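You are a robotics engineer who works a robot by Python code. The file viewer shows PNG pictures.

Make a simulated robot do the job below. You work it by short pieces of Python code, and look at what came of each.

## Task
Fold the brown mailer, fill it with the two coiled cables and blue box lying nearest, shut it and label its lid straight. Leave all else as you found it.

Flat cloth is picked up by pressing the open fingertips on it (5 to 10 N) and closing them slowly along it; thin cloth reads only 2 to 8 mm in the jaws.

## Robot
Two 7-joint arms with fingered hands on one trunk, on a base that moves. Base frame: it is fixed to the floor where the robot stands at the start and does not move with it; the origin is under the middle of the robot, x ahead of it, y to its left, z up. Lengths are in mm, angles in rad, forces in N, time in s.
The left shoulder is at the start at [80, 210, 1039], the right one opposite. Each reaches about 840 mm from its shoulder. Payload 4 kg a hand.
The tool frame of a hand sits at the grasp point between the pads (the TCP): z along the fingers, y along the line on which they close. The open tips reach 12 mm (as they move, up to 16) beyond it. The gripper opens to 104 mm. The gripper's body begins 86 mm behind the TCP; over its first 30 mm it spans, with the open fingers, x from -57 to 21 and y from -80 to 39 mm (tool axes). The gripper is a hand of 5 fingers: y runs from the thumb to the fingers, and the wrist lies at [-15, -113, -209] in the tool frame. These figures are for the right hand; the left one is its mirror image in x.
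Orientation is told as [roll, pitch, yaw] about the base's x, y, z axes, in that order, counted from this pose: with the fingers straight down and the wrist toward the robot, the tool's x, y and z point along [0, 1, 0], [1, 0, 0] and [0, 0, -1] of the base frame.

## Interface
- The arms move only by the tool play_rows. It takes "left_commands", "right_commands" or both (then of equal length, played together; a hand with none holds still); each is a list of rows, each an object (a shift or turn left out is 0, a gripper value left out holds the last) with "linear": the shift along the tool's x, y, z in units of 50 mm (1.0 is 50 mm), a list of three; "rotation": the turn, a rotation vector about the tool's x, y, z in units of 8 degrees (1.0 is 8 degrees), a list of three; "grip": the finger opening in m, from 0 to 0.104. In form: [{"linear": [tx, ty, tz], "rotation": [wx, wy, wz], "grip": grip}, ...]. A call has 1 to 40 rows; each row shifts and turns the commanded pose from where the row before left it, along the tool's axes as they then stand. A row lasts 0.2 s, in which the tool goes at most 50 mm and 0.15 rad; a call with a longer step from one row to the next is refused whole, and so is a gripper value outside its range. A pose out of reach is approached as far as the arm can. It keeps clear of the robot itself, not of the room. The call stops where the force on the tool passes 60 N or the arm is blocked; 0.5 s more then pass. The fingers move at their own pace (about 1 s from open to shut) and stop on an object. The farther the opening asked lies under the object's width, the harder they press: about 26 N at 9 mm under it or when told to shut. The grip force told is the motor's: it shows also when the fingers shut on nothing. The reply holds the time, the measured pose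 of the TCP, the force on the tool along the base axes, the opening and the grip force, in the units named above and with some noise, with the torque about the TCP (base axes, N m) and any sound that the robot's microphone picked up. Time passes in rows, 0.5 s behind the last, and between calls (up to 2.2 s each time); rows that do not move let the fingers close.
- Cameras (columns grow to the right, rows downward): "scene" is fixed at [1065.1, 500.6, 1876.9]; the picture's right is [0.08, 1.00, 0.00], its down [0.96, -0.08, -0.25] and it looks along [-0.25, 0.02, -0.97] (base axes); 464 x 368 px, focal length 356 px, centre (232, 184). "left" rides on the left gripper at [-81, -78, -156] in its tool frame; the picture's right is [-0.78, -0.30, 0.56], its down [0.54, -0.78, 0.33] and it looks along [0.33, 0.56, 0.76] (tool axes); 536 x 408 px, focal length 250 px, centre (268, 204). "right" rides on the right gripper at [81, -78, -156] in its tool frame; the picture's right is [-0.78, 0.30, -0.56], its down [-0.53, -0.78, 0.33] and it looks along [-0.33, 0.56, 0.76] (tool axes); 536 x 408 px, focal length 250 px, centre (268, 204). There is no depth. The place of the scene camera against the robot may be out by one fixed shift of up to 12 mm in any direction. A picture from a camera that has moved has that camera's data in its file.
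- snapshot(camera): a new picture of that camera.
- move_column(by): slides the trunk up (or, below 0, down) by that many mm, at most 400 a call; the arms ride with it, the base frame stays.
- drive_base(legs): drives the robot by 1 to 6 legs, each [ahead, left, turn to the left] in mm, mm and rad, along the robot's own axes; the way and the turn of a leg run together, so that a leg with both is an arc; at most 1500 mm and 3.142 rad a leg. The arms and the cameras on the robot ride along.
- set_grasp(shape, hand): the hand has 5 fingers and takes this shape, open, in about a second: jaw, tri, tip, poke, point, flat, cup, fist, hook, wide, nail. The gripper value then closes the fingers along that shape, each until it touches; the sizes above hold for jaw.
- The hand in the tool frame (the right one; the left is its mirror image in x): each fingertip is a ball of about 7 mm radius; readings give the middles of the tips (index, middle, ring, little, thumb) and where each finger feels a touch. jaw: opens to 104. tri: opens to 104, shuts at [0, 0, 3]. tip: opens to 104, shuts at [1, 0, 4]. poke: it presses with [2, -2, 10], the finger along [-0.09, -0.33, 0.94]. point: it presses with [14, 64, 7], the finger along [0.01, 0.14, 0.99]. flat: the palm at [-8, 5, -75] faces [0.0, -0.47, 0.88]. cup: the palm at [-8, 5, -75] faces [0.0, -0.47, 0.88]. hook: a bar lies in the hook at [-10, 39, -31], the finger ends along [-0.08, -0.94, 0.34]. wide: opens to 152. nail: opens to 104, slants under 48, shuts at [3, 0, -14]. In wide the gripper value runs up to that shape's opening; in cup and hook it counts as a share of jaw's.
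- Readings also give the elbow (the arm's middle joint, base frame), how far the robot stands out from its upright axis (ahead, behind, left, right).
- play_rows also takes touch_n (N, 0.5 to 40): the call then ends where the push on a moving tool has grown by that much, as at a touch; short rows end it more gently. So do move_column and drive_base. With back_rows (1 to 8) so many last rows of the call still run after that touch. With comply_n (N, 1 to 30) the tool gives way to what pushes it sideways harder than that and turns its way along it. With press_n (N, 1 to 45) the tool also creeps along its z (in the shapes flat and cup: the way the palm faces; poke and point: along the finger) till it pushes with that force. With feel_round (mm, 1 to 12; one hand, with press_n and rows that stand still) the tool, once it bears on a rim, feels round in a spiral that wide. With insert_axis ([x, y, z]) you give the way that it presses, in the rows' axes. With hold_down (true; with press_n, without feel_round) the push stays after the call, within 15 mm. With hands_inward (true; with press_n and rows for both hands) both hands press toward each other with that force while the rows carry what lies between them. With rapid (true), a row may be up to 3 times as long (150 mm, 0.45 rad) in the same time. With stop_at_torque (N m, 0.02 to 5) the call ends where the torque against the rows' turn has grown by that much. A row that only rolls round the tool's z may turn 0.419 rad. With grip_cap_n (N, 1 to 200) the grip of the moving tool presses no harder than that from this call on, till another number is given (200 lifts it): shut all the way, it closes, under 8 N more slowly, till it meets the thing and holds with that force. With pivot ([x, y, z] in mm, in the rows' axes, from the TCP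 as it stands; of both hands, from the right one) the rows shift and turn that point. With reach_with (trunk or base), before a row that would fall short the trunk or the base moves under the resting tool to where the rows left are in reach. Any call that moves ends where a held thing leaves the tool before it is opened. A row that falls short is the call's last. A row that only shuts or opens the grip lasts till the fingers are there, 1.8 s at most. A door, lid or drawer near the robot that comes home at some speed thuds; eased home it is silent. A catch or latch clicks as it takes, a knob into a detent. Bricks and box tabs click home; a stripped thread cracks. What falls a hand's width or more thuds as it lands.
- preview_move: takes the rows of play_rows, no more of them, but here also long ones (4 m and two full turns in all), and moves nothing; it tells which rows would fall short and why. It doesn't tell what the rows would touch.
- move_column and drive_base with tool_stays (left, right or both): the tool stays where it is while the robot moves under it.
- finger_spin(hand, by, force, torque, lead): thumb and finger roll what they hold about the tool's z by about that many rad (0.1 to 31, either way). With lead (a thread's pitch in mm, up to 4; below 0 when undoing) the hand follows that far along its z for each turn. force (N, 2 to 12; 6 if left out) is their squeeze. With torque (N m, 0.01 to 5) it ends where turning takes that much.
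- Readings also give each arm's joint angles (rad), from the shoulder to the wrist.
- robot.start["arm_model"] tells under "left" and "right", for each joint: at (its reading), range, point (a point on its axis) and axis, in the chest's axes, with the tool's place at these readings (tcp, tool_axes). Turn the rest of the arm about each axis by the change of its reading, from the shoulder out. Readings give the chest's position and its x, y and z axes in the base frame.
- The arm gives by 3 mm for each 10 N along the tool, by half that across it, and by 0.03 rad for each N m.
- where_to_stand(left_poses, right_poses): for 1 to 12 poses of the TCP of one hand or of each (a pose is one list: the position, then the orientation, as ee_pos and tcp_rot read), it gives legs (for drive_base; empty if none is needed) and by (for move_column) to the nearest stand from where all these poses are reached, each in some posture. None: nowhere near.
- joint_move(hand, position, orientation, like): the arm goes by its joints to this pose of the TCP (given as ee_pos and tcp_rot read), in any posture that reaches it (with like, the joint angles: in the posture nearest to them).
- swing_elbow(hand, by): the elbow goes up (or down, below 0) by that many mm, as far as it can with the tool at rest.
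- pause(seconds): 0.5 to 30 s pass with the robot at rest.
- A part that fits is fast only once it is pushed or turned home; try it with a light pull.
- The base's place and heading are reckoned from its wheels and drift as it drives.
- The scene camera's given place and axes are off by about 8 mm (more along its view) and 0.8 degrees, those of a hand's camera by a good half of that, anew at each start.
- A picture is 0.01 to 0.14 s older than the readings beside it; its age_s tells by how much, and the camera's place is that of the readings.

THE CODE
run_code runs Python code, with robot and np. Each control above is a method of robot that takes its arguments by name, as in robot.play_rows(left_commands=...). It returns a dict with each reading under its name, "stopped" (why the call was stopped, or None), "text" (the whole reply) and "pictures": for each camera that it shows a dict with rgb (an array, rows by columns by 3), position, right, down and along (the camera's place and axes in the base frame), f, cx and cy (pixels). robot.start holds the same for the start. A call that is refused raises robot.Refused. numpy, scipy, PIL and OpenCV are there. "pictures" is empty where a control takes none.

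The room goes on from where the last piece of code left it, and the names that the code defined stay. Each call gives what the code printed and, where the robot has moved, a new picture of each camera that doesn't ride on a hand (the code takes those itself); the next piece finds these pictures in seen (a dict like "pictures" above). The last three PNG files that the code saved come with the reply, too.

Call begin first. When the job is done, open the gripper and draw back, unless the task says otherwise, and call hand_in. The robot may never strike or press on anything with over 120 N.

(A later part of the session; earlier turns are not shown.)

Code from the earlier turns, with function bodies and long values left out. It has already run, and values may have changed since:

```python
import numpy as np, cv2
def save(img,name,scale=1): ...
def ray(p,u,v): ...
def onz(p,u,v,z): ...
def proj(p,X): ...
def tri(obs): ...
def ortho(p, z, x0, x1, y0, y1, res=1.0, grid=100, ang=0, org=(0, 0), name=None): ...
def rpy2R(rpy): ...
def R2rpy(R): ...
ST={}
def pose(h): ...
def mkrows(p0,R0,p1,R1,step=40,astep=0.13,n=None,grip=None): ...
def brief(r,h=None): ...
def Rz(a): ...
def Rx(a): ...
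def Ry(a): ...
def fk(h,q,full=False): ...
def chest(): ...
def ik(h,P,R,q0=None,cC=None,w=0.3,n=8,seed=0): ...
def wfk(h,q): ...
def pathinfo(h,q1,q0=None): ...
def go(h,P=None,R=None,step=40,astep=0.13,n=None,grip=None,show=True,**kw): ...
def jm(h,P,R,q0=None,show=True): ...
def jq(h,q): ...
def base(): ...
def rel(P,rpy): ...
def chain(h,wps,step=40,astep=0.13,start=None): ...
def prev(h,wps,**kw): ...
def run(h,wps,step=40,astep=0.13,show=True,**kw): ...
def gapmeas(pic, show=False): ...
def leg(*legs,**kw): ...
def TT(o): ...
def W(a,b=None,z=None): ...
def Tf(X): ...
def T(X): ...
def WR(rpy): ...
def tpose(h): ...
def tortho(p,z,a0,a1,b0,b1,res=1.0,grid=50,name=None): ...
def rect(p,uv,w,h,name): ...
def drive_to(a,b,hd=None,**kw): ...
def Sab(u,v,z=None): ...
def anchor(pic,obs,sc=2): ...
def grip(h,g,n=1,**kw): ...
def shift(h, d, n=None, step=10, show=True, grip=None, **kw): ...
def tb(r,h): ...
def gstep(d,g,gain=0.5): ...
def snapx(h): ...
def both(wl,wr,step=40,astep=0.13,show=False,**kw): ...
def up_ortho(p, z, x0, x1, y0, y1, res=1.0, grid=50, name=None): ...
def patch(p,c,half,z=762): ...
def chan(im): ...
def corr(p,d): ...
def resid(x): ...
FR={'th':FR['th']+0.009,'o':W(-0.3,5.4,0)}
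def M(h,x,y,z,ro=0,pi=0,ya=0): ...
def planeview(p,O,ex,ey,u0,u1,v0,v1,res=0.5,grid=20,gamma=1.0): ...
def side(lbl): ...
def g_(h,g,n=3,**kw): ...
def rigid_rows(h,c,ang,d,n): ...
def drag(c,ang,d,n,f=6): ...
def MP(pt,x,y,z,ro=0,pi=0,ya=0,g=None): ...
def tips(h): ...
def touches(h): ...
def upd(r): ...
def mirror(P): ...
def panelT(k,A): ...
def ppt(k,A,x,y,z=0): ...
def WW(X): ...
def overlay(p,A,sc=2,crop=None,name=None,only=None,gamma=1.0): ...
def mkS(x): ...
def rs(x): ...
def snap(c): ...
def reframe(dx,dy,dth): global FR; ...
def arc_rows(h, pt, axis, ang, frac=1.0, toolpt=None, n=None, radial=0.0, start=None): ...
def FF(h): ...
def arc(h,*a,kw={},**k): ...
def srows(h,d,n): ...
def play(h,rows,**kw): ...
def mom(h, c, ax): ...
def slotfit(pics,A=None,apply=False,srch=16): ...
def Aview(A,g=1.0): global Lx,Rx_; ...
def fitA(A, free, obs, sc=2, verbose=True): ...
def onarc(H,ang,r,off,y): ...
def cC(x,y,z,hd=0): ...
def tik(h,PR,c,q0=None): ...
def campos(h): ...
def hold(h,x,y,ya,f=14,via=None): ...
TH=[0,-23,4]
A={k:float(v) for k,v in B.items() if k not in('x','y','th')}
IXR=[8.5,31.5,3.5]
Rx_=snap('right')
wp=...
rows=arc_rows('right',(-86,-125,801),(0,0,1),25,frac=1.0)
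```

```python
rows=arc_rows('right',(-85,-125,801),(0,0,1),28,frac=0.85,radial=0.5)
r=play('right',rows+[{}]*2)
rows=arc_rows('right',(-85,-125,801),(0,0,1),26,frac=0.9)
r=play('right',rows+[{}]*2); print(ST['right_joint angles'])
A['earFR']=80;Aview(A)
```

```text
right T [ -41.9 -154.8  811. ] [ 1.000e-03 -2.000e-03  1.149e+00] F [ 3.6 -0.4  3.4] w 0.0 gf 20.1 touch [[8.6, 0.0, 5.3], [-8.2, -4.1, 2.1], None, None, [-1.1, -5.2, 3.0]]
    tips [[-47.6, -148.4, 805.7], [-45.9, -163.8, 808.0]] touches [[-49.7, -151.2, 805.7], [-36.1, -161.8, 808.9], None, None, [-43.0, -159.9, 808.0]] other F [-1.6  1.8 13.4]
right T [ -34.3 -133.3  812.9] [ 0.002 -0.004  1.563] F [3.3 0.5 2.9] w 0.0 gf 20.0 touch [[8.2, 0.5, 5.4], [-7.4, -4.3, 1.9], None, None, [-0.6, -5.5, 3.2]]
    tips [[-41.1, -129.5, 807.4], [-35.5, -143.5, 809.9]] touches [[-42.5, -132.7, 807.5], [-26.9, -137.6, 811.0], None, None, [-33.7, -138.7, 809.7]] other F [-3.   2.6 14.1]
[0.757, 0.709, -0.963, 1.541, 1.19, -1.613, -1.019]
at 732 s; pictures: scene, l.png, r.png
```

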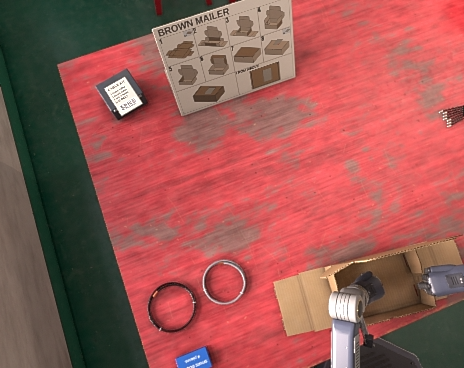

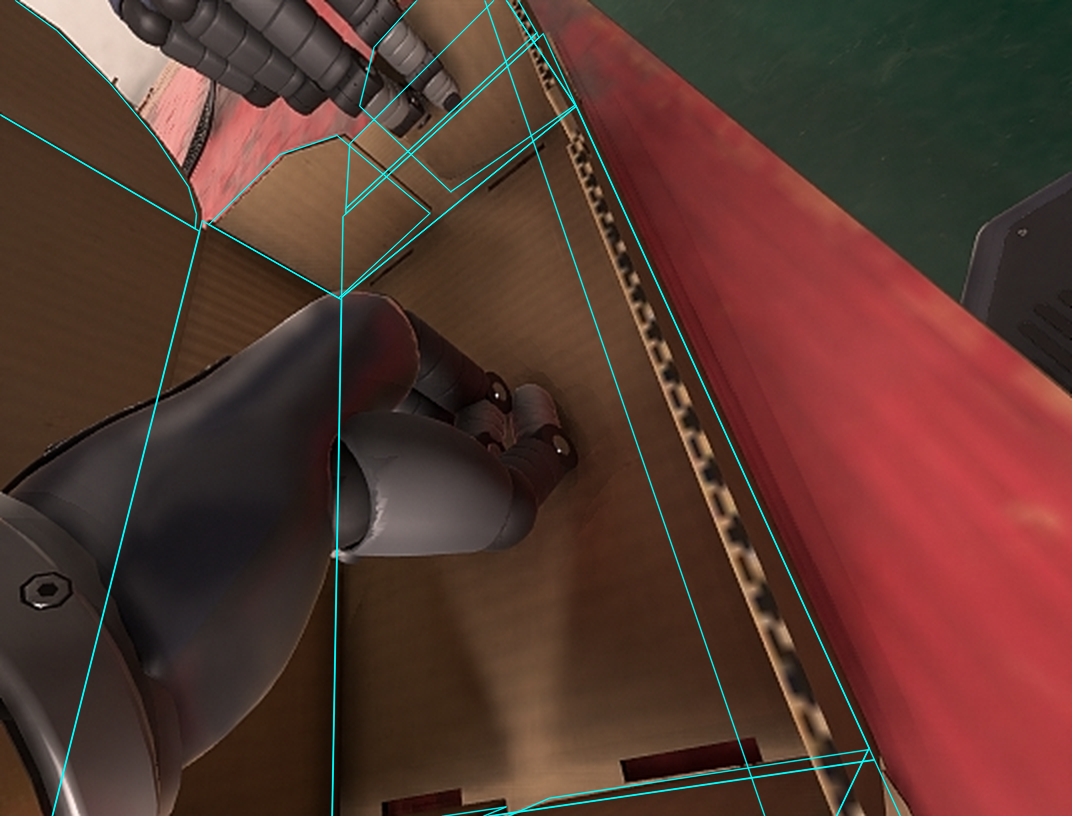

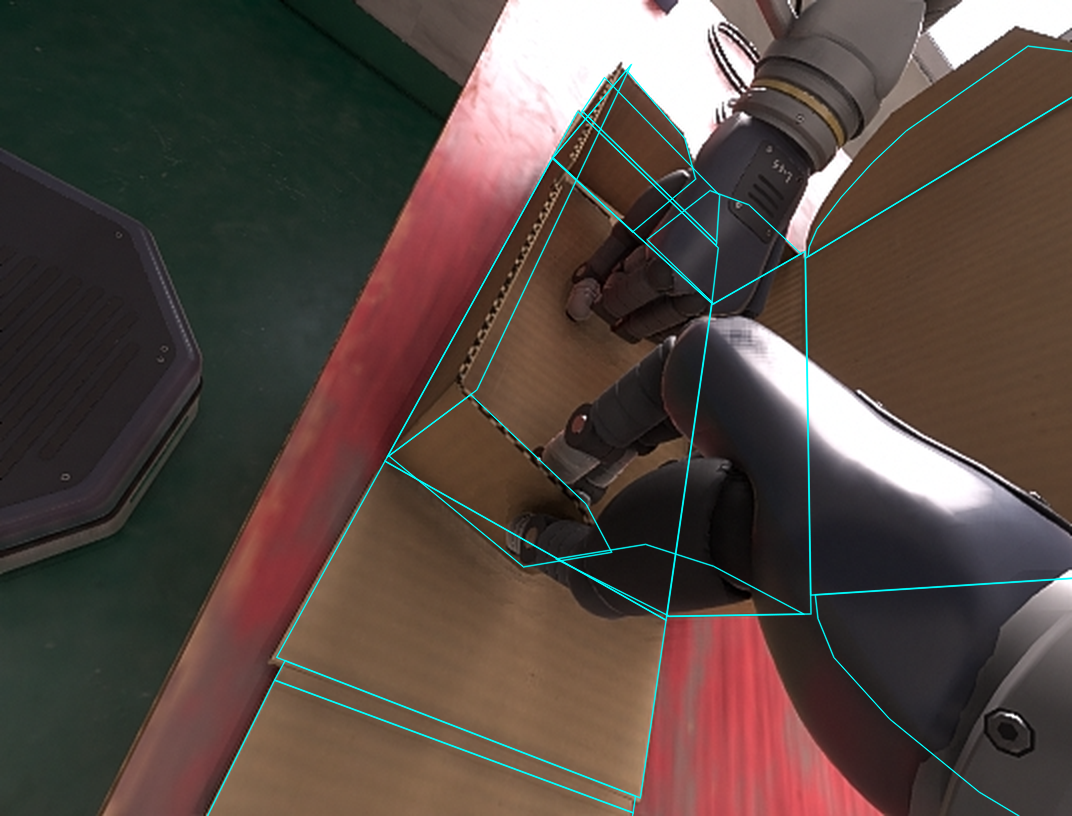

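```python
play('right',[{'grip':0.03}]*2)
run('right',[MP(TH,-86+57*np.sin(1.12),-125-57*np.cos(1.12),803,0,0,1.5)],step=5,show=False)
rows=arc_rows('right',(-86,-125,801),(0,0,1),58,frac=0.0,toolpt=TH)
r=play('right',rows+[{}]*2)
A['earFR']=130; Rx_=snap('right'); overlay(Rx_,A,2,None,'r0.png')
rows=arc_rows('right',(-86,-125,801),(0,0,1),-52,frac=0.0,toolpt=TH,n=10)
r=play('right',rows+[{}]*2)
A['earFR']=90;Aview(A)
```

```text
right T [ -34.5 -133.4  812.9] [ 0.004 -0.004  1.563] F [ 0.2 -0.4  0.6] w 30.3 gf 0.0 touch [None, None, None, None, [-3.6, -18.2, 2.6]]
    tips [[-43.5, -110.7, 808.9], [-34.2, -158.4, 809.7]] touches [None, None, None, None, [-31.0, -151.6, 810.2]] other F [-2.7  3.2 13.1]
right T [-35.6 -73.2 803.7] [-2.000e-03 -1.000e-03  1.498e+00] F [-0.1 -1.2 -0.8] w 32.2 gf 0.1 touch [None, None, None, None, [3.7, -19.3, 2.2]]
    tips [[-43.1, -50.0, 799.6], [-36.3, -98.7, 801.7]] touches [None, None, None, None, [-40.7, -92.2, 801.5]] other F [-1.1  1.8 14.5]
right T [ -32.5 -121.9  803.7] [-3.000e-03 -1.000e-03  1.498e+00] F [-0.1 -0.7  0. ] w 30.2 gf 0.0 touch None
    tips [[-40.1, -98.6, 799.6], [-35.7, -144.3, 800.3]] touches None other F [-2.3  1.5 14.1]
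at 743 s; pictures: scene, r0.png, l.png, r.png
```

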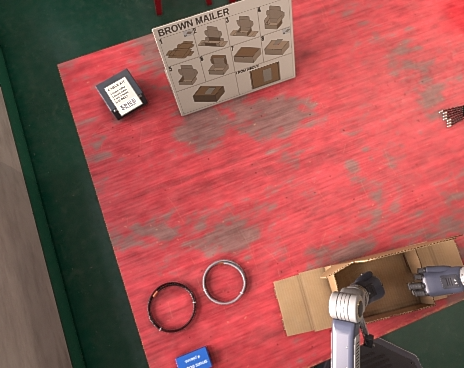

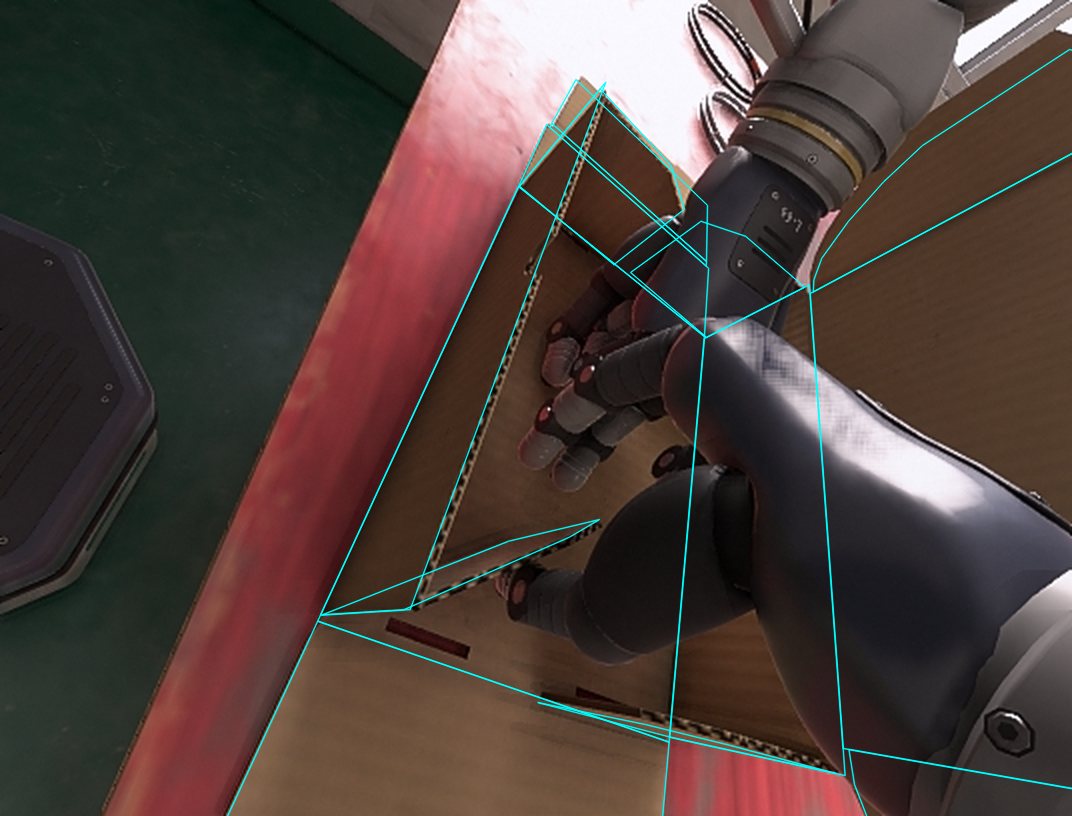

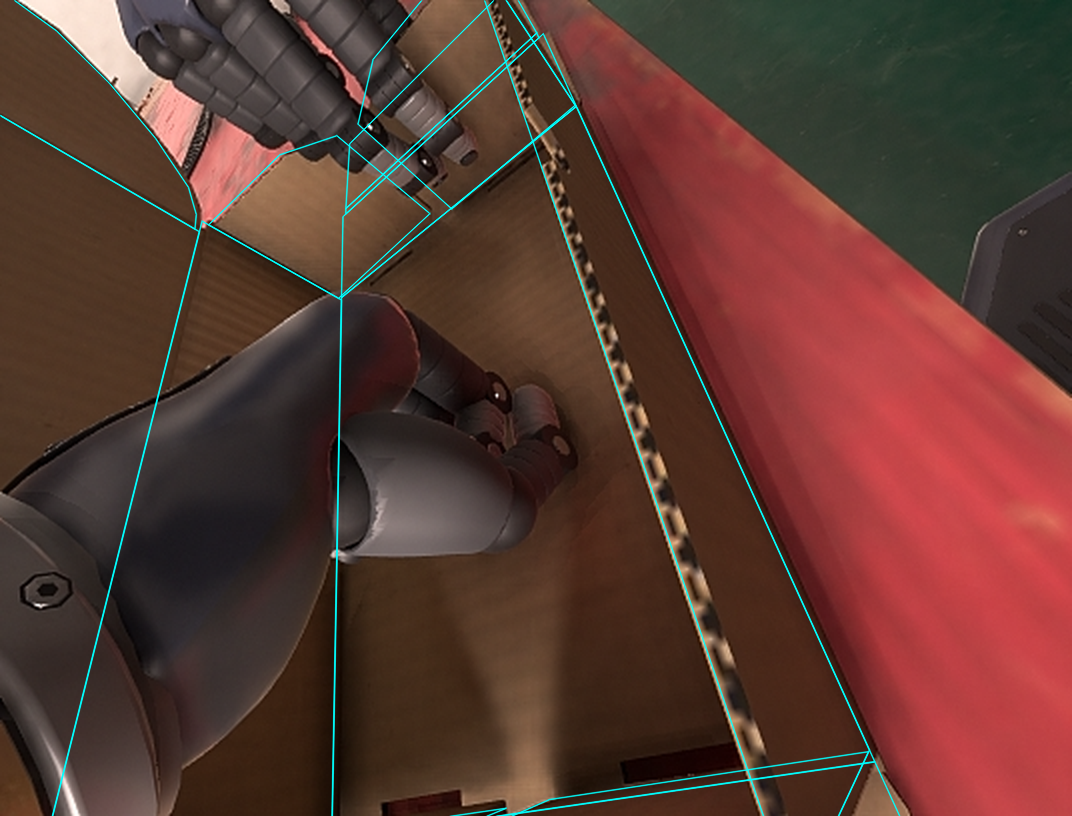

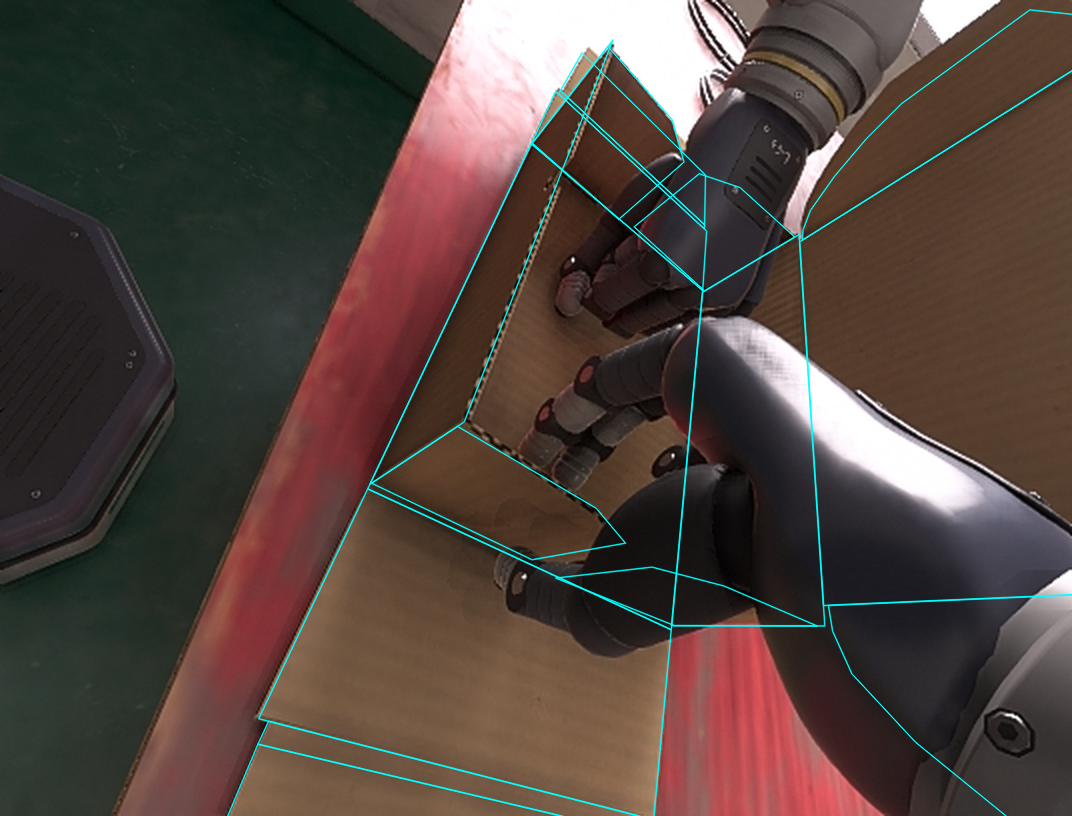

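```python
A.update(earFR=89,front=90.5)
TB=[-0.8,-30.5,-14.5]; TBR=[0.8,-30.5,-14.5]
run('right',[M('right',-32,-126,875,0,0,1.5),M('right',-45,-260,885,0,-0.2,1.5)],step=20,show=False)
upd(robot.set_grasp(shape='nail',hand='right')); g_('right',0.046)
print(ST['right_fingertips'])
wp=[MP(TBR,-55,-308,830,0,-0.45,1.571)]
print(R2rpy(Rz(-FR['th'])@wp[0][1]), T(wp[0][0]))
if prev('right',wp): run('right',wp,step=20)
print(tips('right'))
Aview(A)
```

```text
[[0.9, 30.0, -14.4], [-9.1, -4.1, -46.4], [-24.9, -6.7, -54.8], [-35.4, -8.0, -62.3], [0.9, -31.0, -14.0]]
[ 0.    -0.45   1.571] [ -54.2 -274.2  830.2]
3 every row is in reach
right pos [980.9, 1298.5, 831.4] rot [-0.002, -0.448, -1.218] F [-0.5, 0.0, 0.2] w 43.9 gf 0.1
left_touch [None, None, None, None, [-16.3, 15.9, -12.5]]
   q [1.152, 0.702, -0.846, 1.271, 1.639, -1.854, -1.508] elbow [-326.6 -409.9  901.3]
[[ -54.6484382  -252.88711587  857.37220415]
 [ -44.71485496 -297.49237534  871.46137558]
 [ -28.93200875 -303.48889939  877.93466413]
 [ -18.44726777 -307.91899081  884.15032955]
 [ -54.6505832  -307.69407982  830.58868874]]
at 749 s; pictures: scene, l.png, r.png
```

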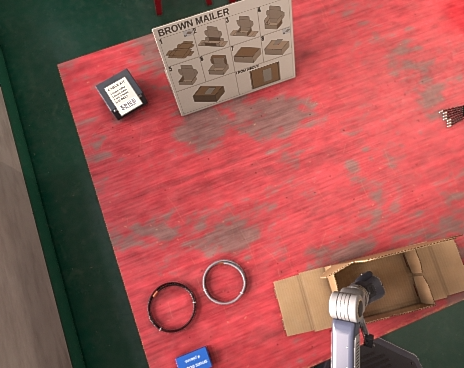

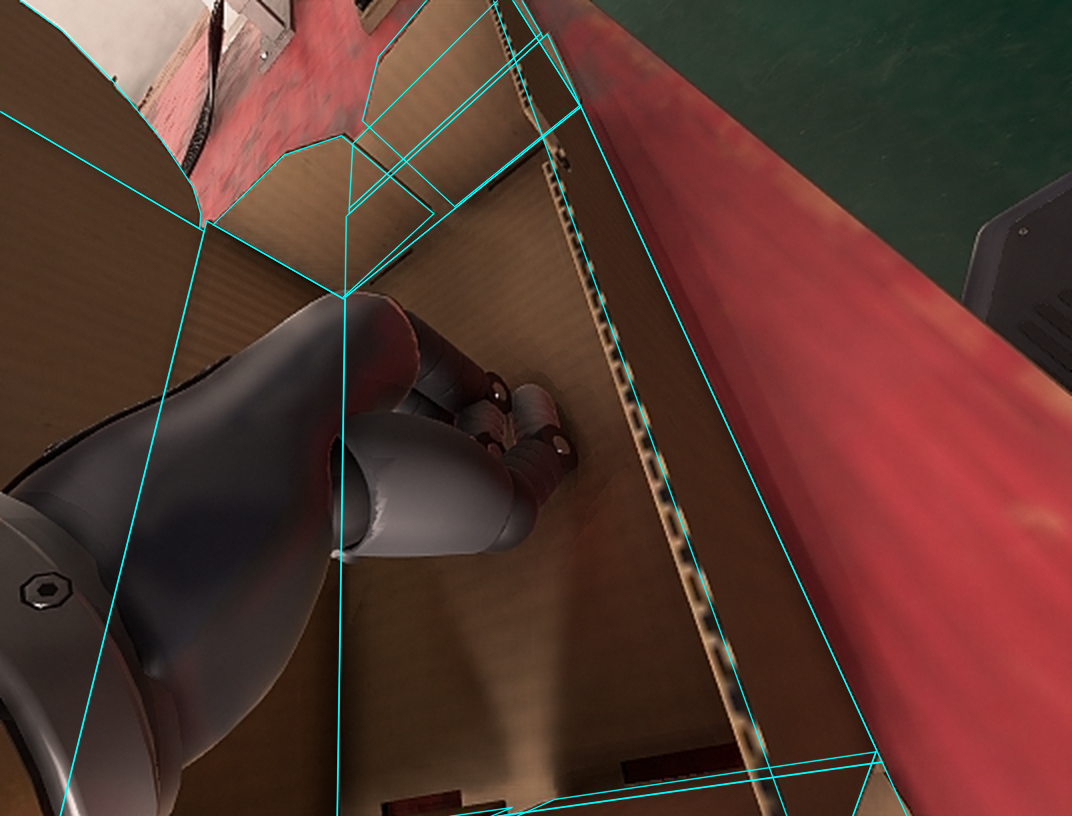

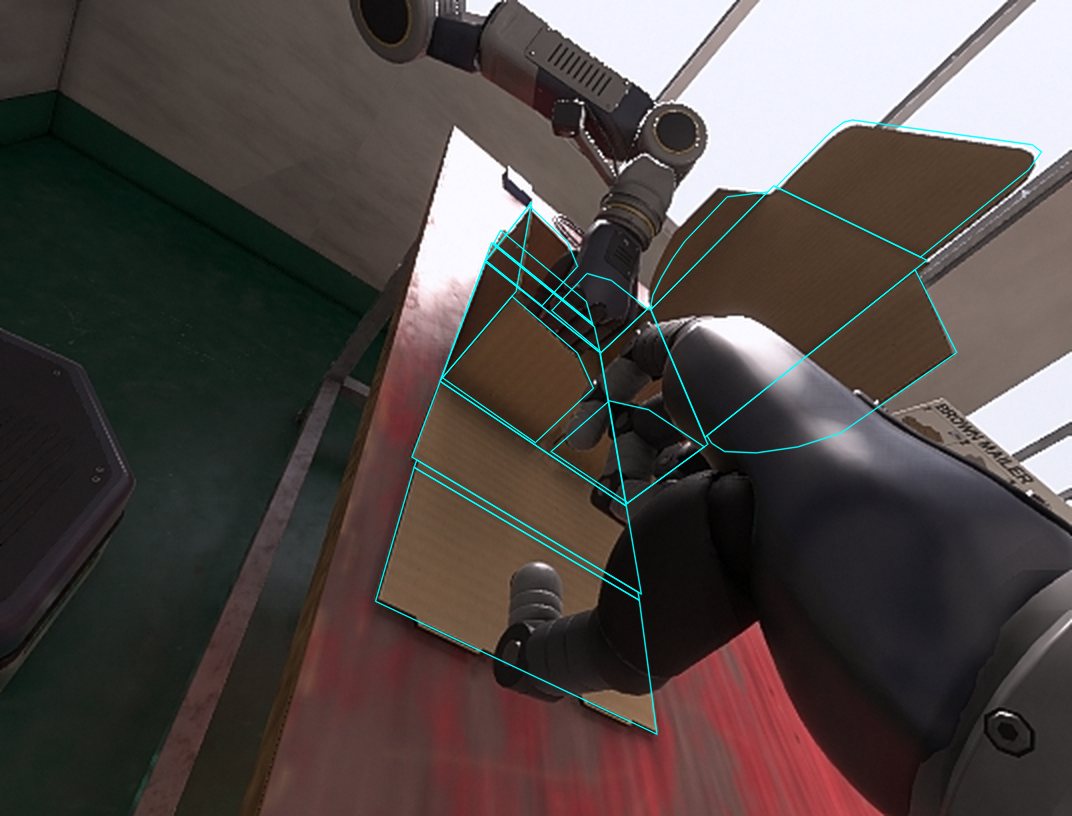

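```python
shift('left',[0,0,20],step=8,show=False)
run('left',[M('left',-15,38,880,0,0,-1.4),M('left',-60,30,900,0,-0.3,-1.3)],step=25,show=False)
upd(robot.set_grasp(shape='tri',hand='left')); g_('left',0.03)
Lx=snap('left'); overlay(Lx,A,2,None,'l.png');
```

```text
at 756 s; pictures: scene, l.png
```

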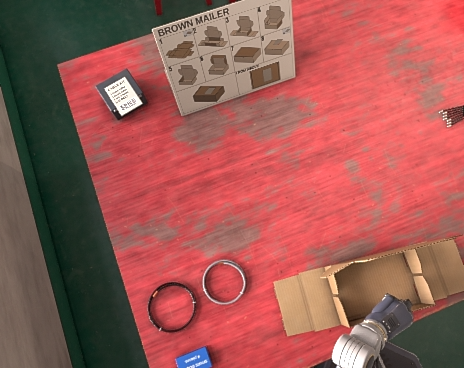

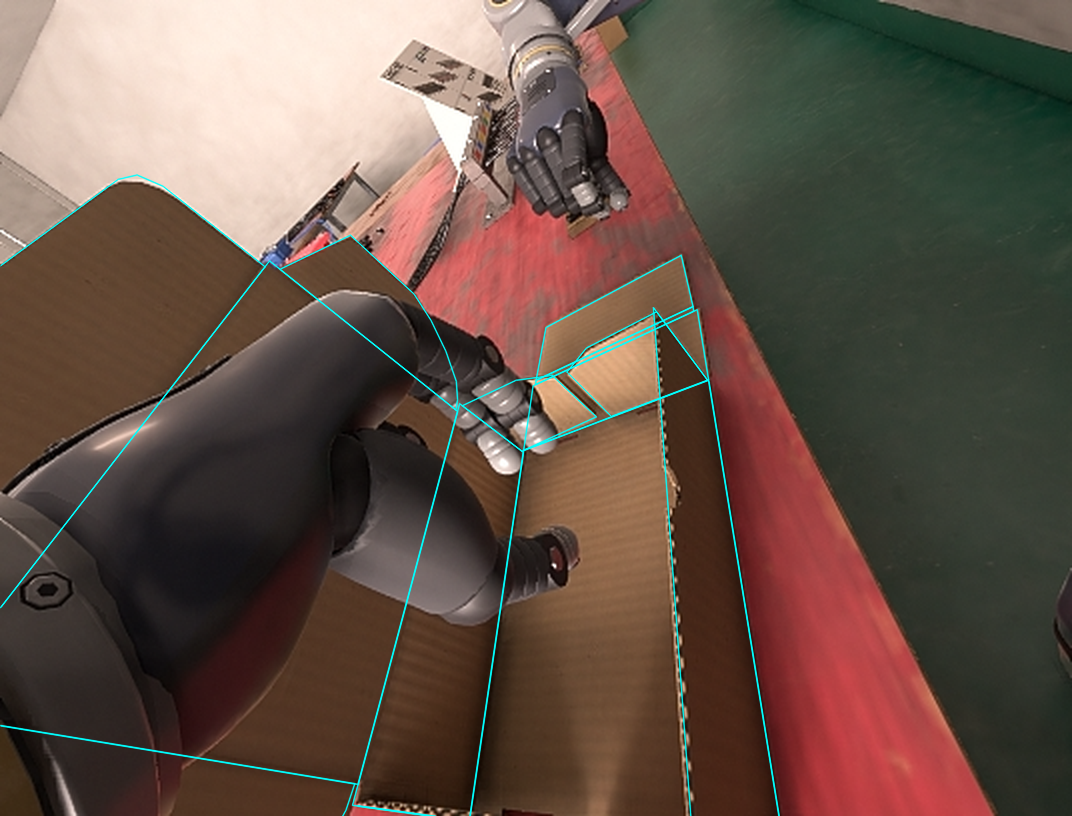

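```python
run('right',[MP(TBR,-55,-306,790,0,-0.45,1.571)],step=10,show=False)
r=shift('right',[0,0,-24],step=3,touch_n=2.5); print(tips('right')[[0,4]],touches('right'))
shift('right',[0,0,2.0],show=False)
wp=[M('left',-84,36,880,0,0,0),M('left',-84.5,36,822,0,0,0)]
if prev('left',wp): run('left',wp[:1],step=25,show=False); run('left',wp[1:],step=12,touch_n=3)
r=play('left',[{'grip':0.0}]*4,grip_cap_n=16)
print(tips('right')[[0,4]]);Aview(A)
```

```text
right T [ -54.9 -274.1  772.4] [-1.000e-03 -4.480e-01  1.571e+00] F [-0.2  0.6  1.3] w 44.9 gf 0.1 touch [None, None, None, None, [-2.0, -54.7, -12.9]]
  STOPPED stopped in row 8 (right hand): the force on the tool changed by as much as was asked; the commanded pose now lies on the row's line, as far along as the tool got
[[ -55.84889016 -253.29265547  798.3730348 ]
 [ -55.85222471 -307.9053608   772.57046894]] [None, None, None, None, [-53.0, -329.0, 760.3]]
13 every row is in reach
left pos [1119.0, 1017.3, 821.1] rot [0.006, -0.002, -2.791] F [0.2, -0.2, -0.2] w 29.4 gf 0.1
   q [0.03, 0.272, -0.667, 1.974, -0.161, -1.625, 0.497] elbow [-389.3  194.4  844.3]
left T [-86.   37.7 821.1] [ 0.006 -0.004 -0.002] F [ 0.6 -0.7 -0.2] w 0.1 gf 16.1 touch [[-9.1, 1.9, 4.1], [8.9, 1.8, 2.5], None, None, [-0.4, -1.7, 1.8]]
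    tips [[-80.5, 28.7, 816.7], [-91.8, 38.6, 818.8]] touches [[-84.1, 28.7, 817.0], [-84.2, 46.7, 818.7], None, None, [-87.7, 37.4, 819.3]] other F [ 0.4  0.  -0.2]
[[ -55.14985114 -253.0085182   801.35844538]
 [ -54.59493217 -308.72195021  775.52967153]]
at 768 s; pictures: scene, l.png, r.png
```

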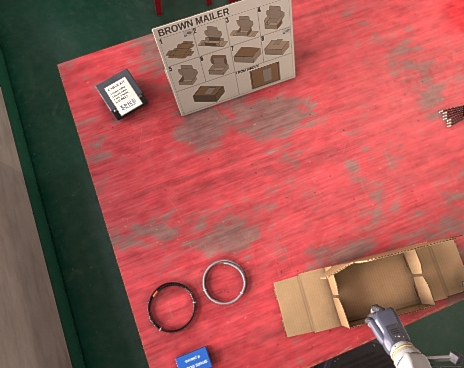

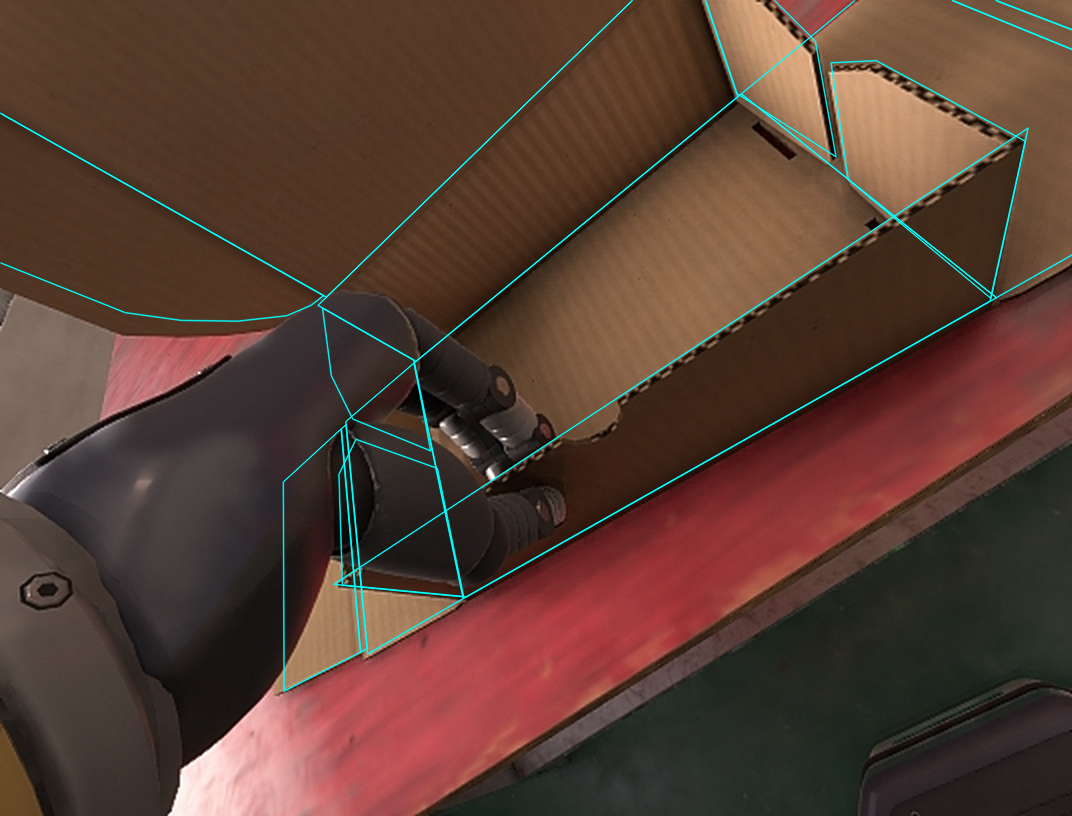

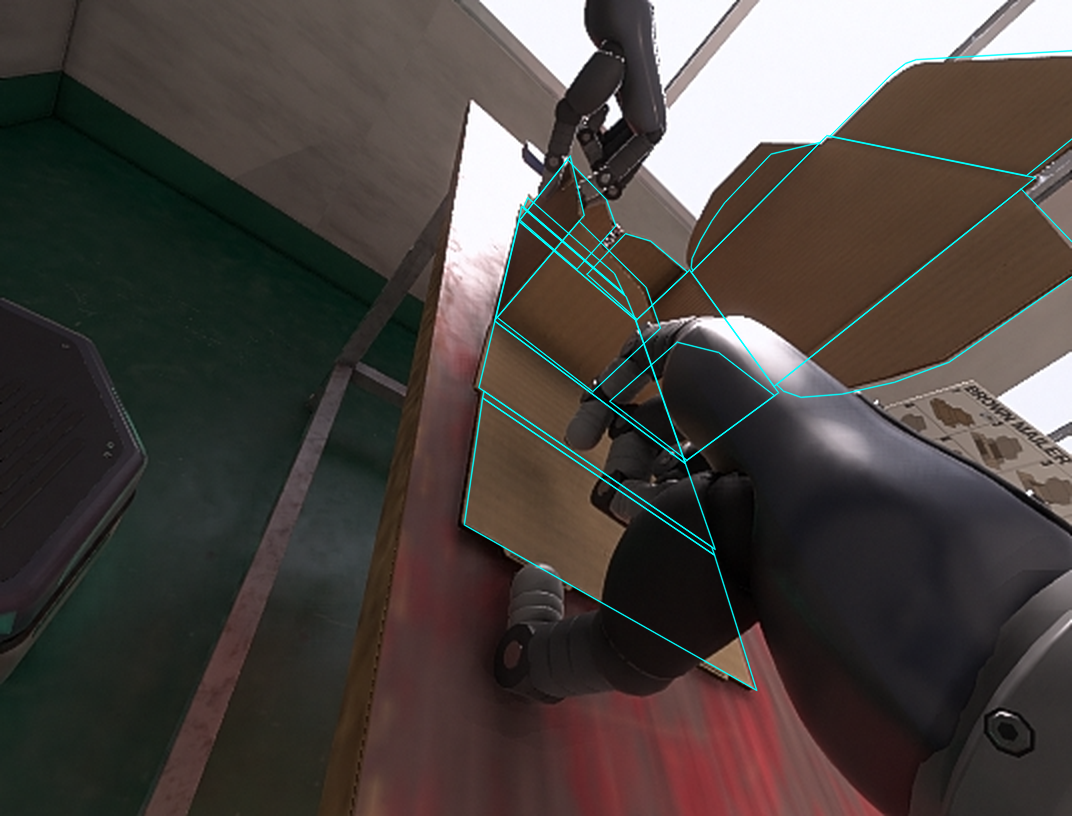

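```python
rows=arc_rows('left',(86,0,760),(0,1,0),10.5,frac=1.0,n=8)
r=play('left',rows+[{}]*2)
B=dict(A); Aview(A)
```

```text
left T [-70.5  36.2 851.6] [ 0.006  0.184 -0.002] F [-0.6  0.7 -0.5] w 0.1 gf 15.9 touch [[-9.5, 0.1, 3.6], [8.9, 0.9, 3.2], None, None, [0.4, -1.7, 3.0]]
    tips [[-65.9, 27.1, 846.2], [-77.3, 36.6, 850.6]] touches [[-71.1, 26.7, 848.0], [-70.1, 45.1, 848.3], None, None, [-72.7, 36.6, 849.0]] other F [ 0.4  0.5 -0.1]
at 770 s; pictures: scene, l.png, r.png
```

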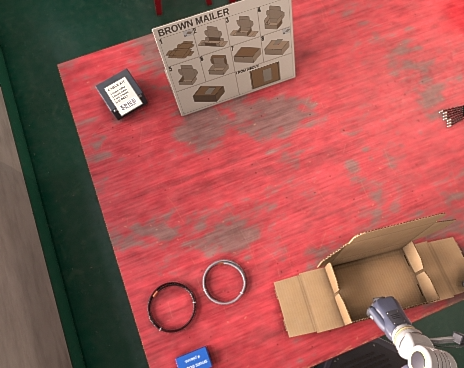

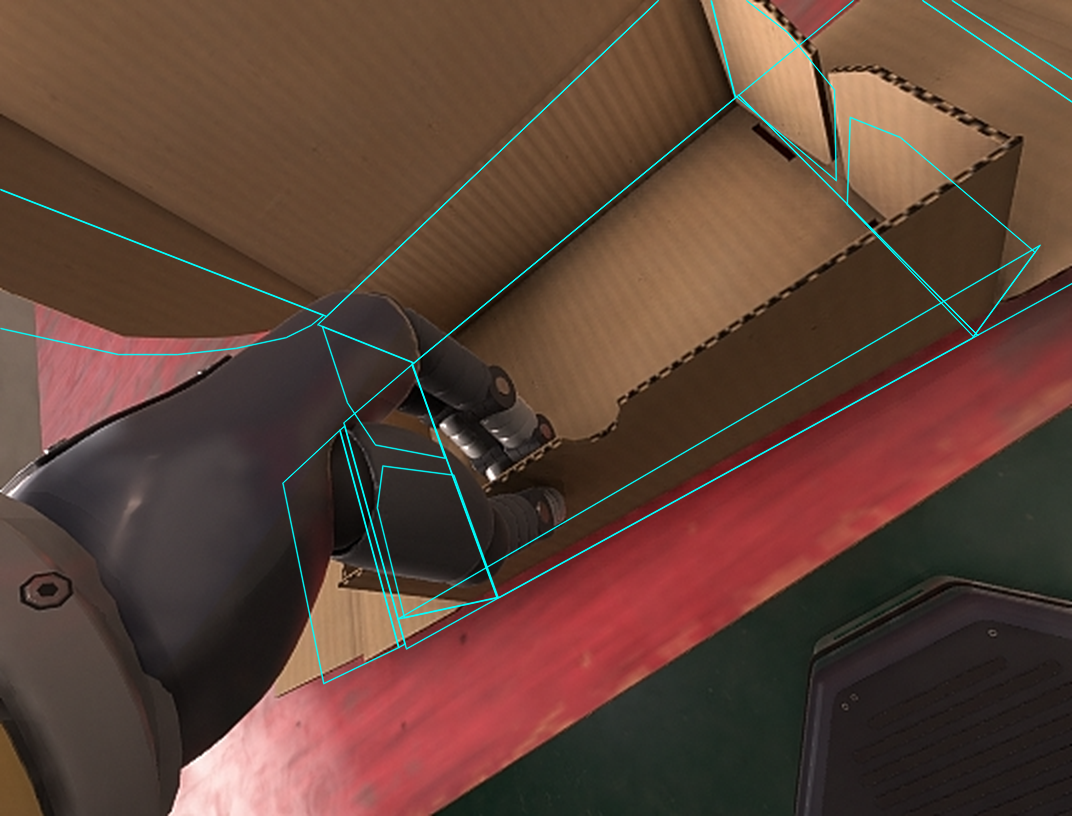

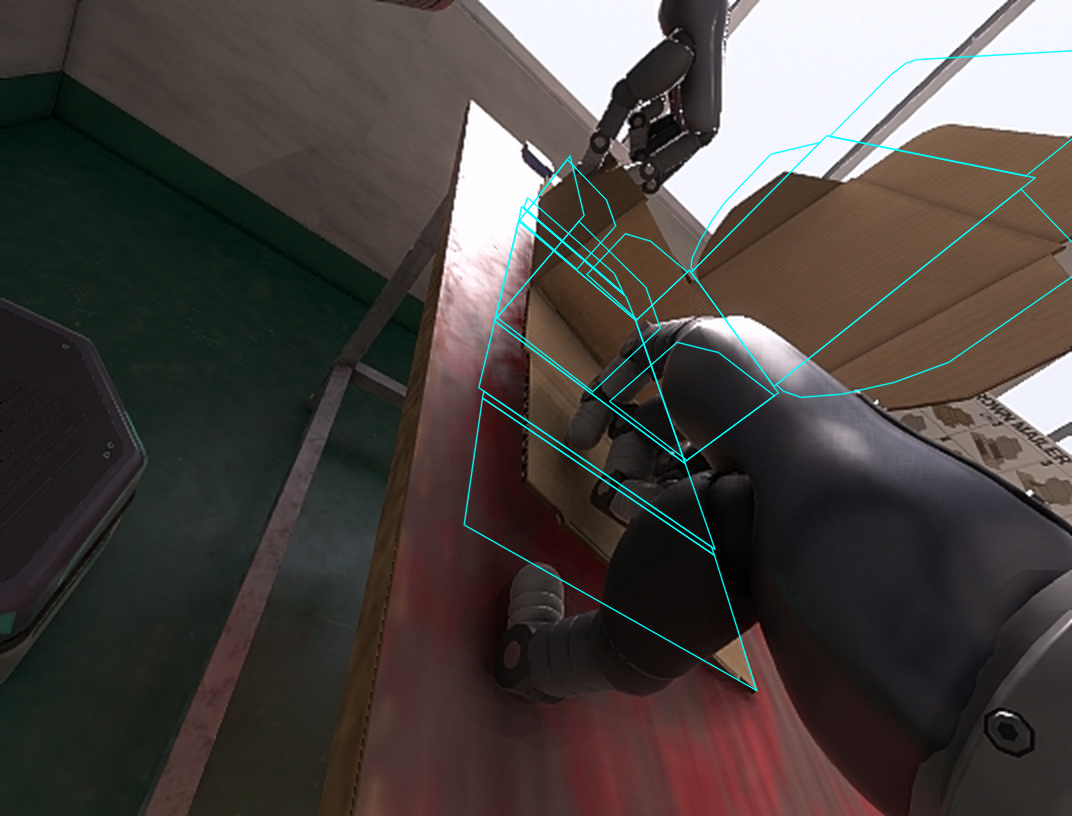

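```python
r=shift('right',[0,33,-0.5],step=5,touch_n=2); print(tips('right')[[0,4]],touches('right'))
if not r['stopped']:
    rows=arc_rows('left',(86,0,760),(0,1,0),-10.5,frac=1.0,n=8)
    r=play('left',rows+[{}]*2); print(touches('right'))
Aview(A)
```

```text
right T [ -54.3 -240.   773.5] [ 1.00e-03 -4.52e-01  1.57e+00] F [ 0.4 -2.5  0.8] w 44.4 gf 0.1 touch [None, None, None, None, [-2.9, -41.6, -31.5]]
  STOPPED stopped in row 7 (right hand): the force on the tool changed by as much as was asked; the commanded pose now lies on the row's line, as far along as the tool got
[[ -55.18191149 -219.30999197  799.5576552 ]
 [ -55.33989605 -274.05296759  772.64517369]] [None, None, None, None, [-51.4, -291.2, 783.7]]
at 773 s; pictures: scene, l.png, r.png
```

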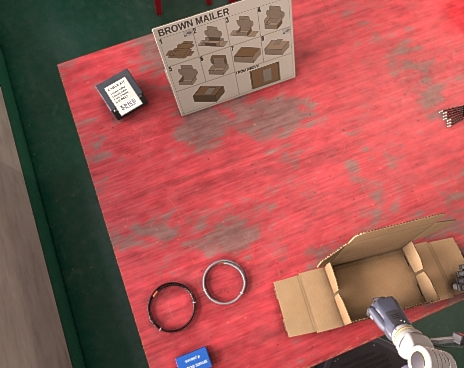

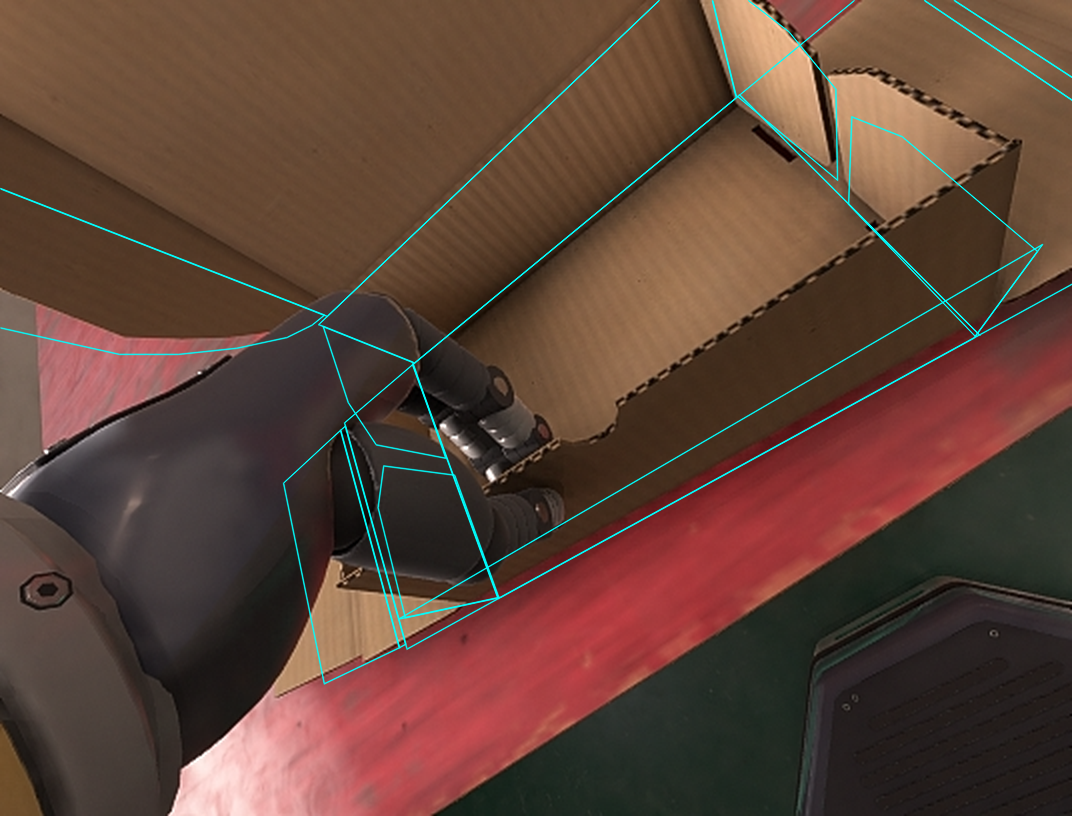

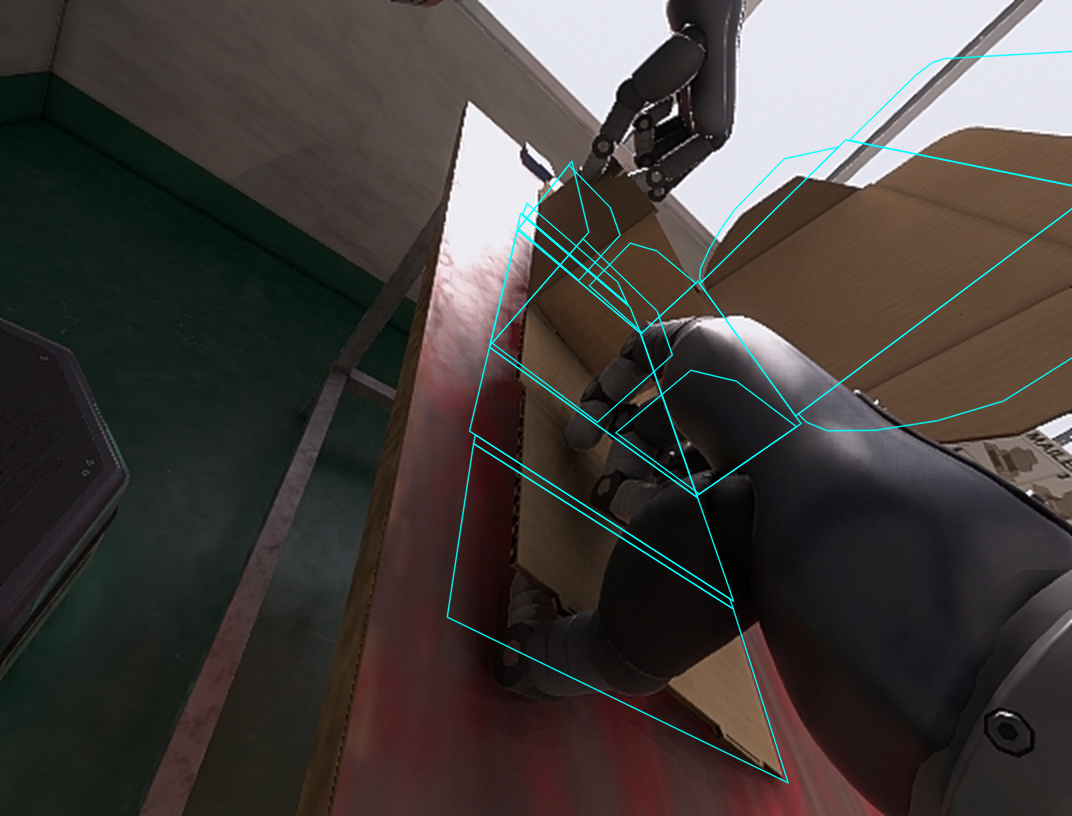

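```python
shift('right',[0,-3,1],show=False)
rows=arc_rows('left',(86,0,760),(0,1,0),-10.3,frac=1.0,n=8)
r=play('left',rows+[{}]*2); print(touches('right'))
Rx_=snap('right'); overlay(Rx_,A,2,None,'r0.png')
play('left',[{'grip':0.03}]*2)
run('left',[M('left',-85,38,880,0,0,0),M('left',-30,40,890,0,0,-1.2)],step=20,show=False)
upd(robot.set_grasp(shape='fist',hand='left'))
run('left',[M('left',-12,42,880,0,0,-1.4),M('left',-12,42,775,0,0,-1.4)],step=20,show=False)
Aview(A)
```

```text
left T [-82.   36.8 823.5] [ 0.009  0.001 -0.004] F [ 1.1  0.6 -0.5] w 0.1 gf 15.6 touch [[-7.7, 1.3, 4.1], [9.5, 1.2, 2.7], None, None, [-0.2, -2.3, 2.3]]
    tips [[-75.4, 28.7, 819.3], [-87.9, 37.3, 821.0]] touches [[-80.7, 29.1, 819.3], [-80.7, 46.3, 820.9], None, None, [-84.3, 36.6, 821.2]] other F [-0.5 -0.  -0.5]
[None, None, None, None, [-55.7, -275.1, 783.2]]
left T [-82.   36.6 823.4] [ 0.009  0.003 -0.004] F [-0.1 -0.2 -0.3] w 30.3 gf 0.1 touch None
    tips [[-59.3, 28.5, 819.3], [-104.1, 37.2, 820.8]] touches None other F [-0.5  0.9 -0.1]
at 784 s; pictures: scene, r0.png, l.png, r.png
```

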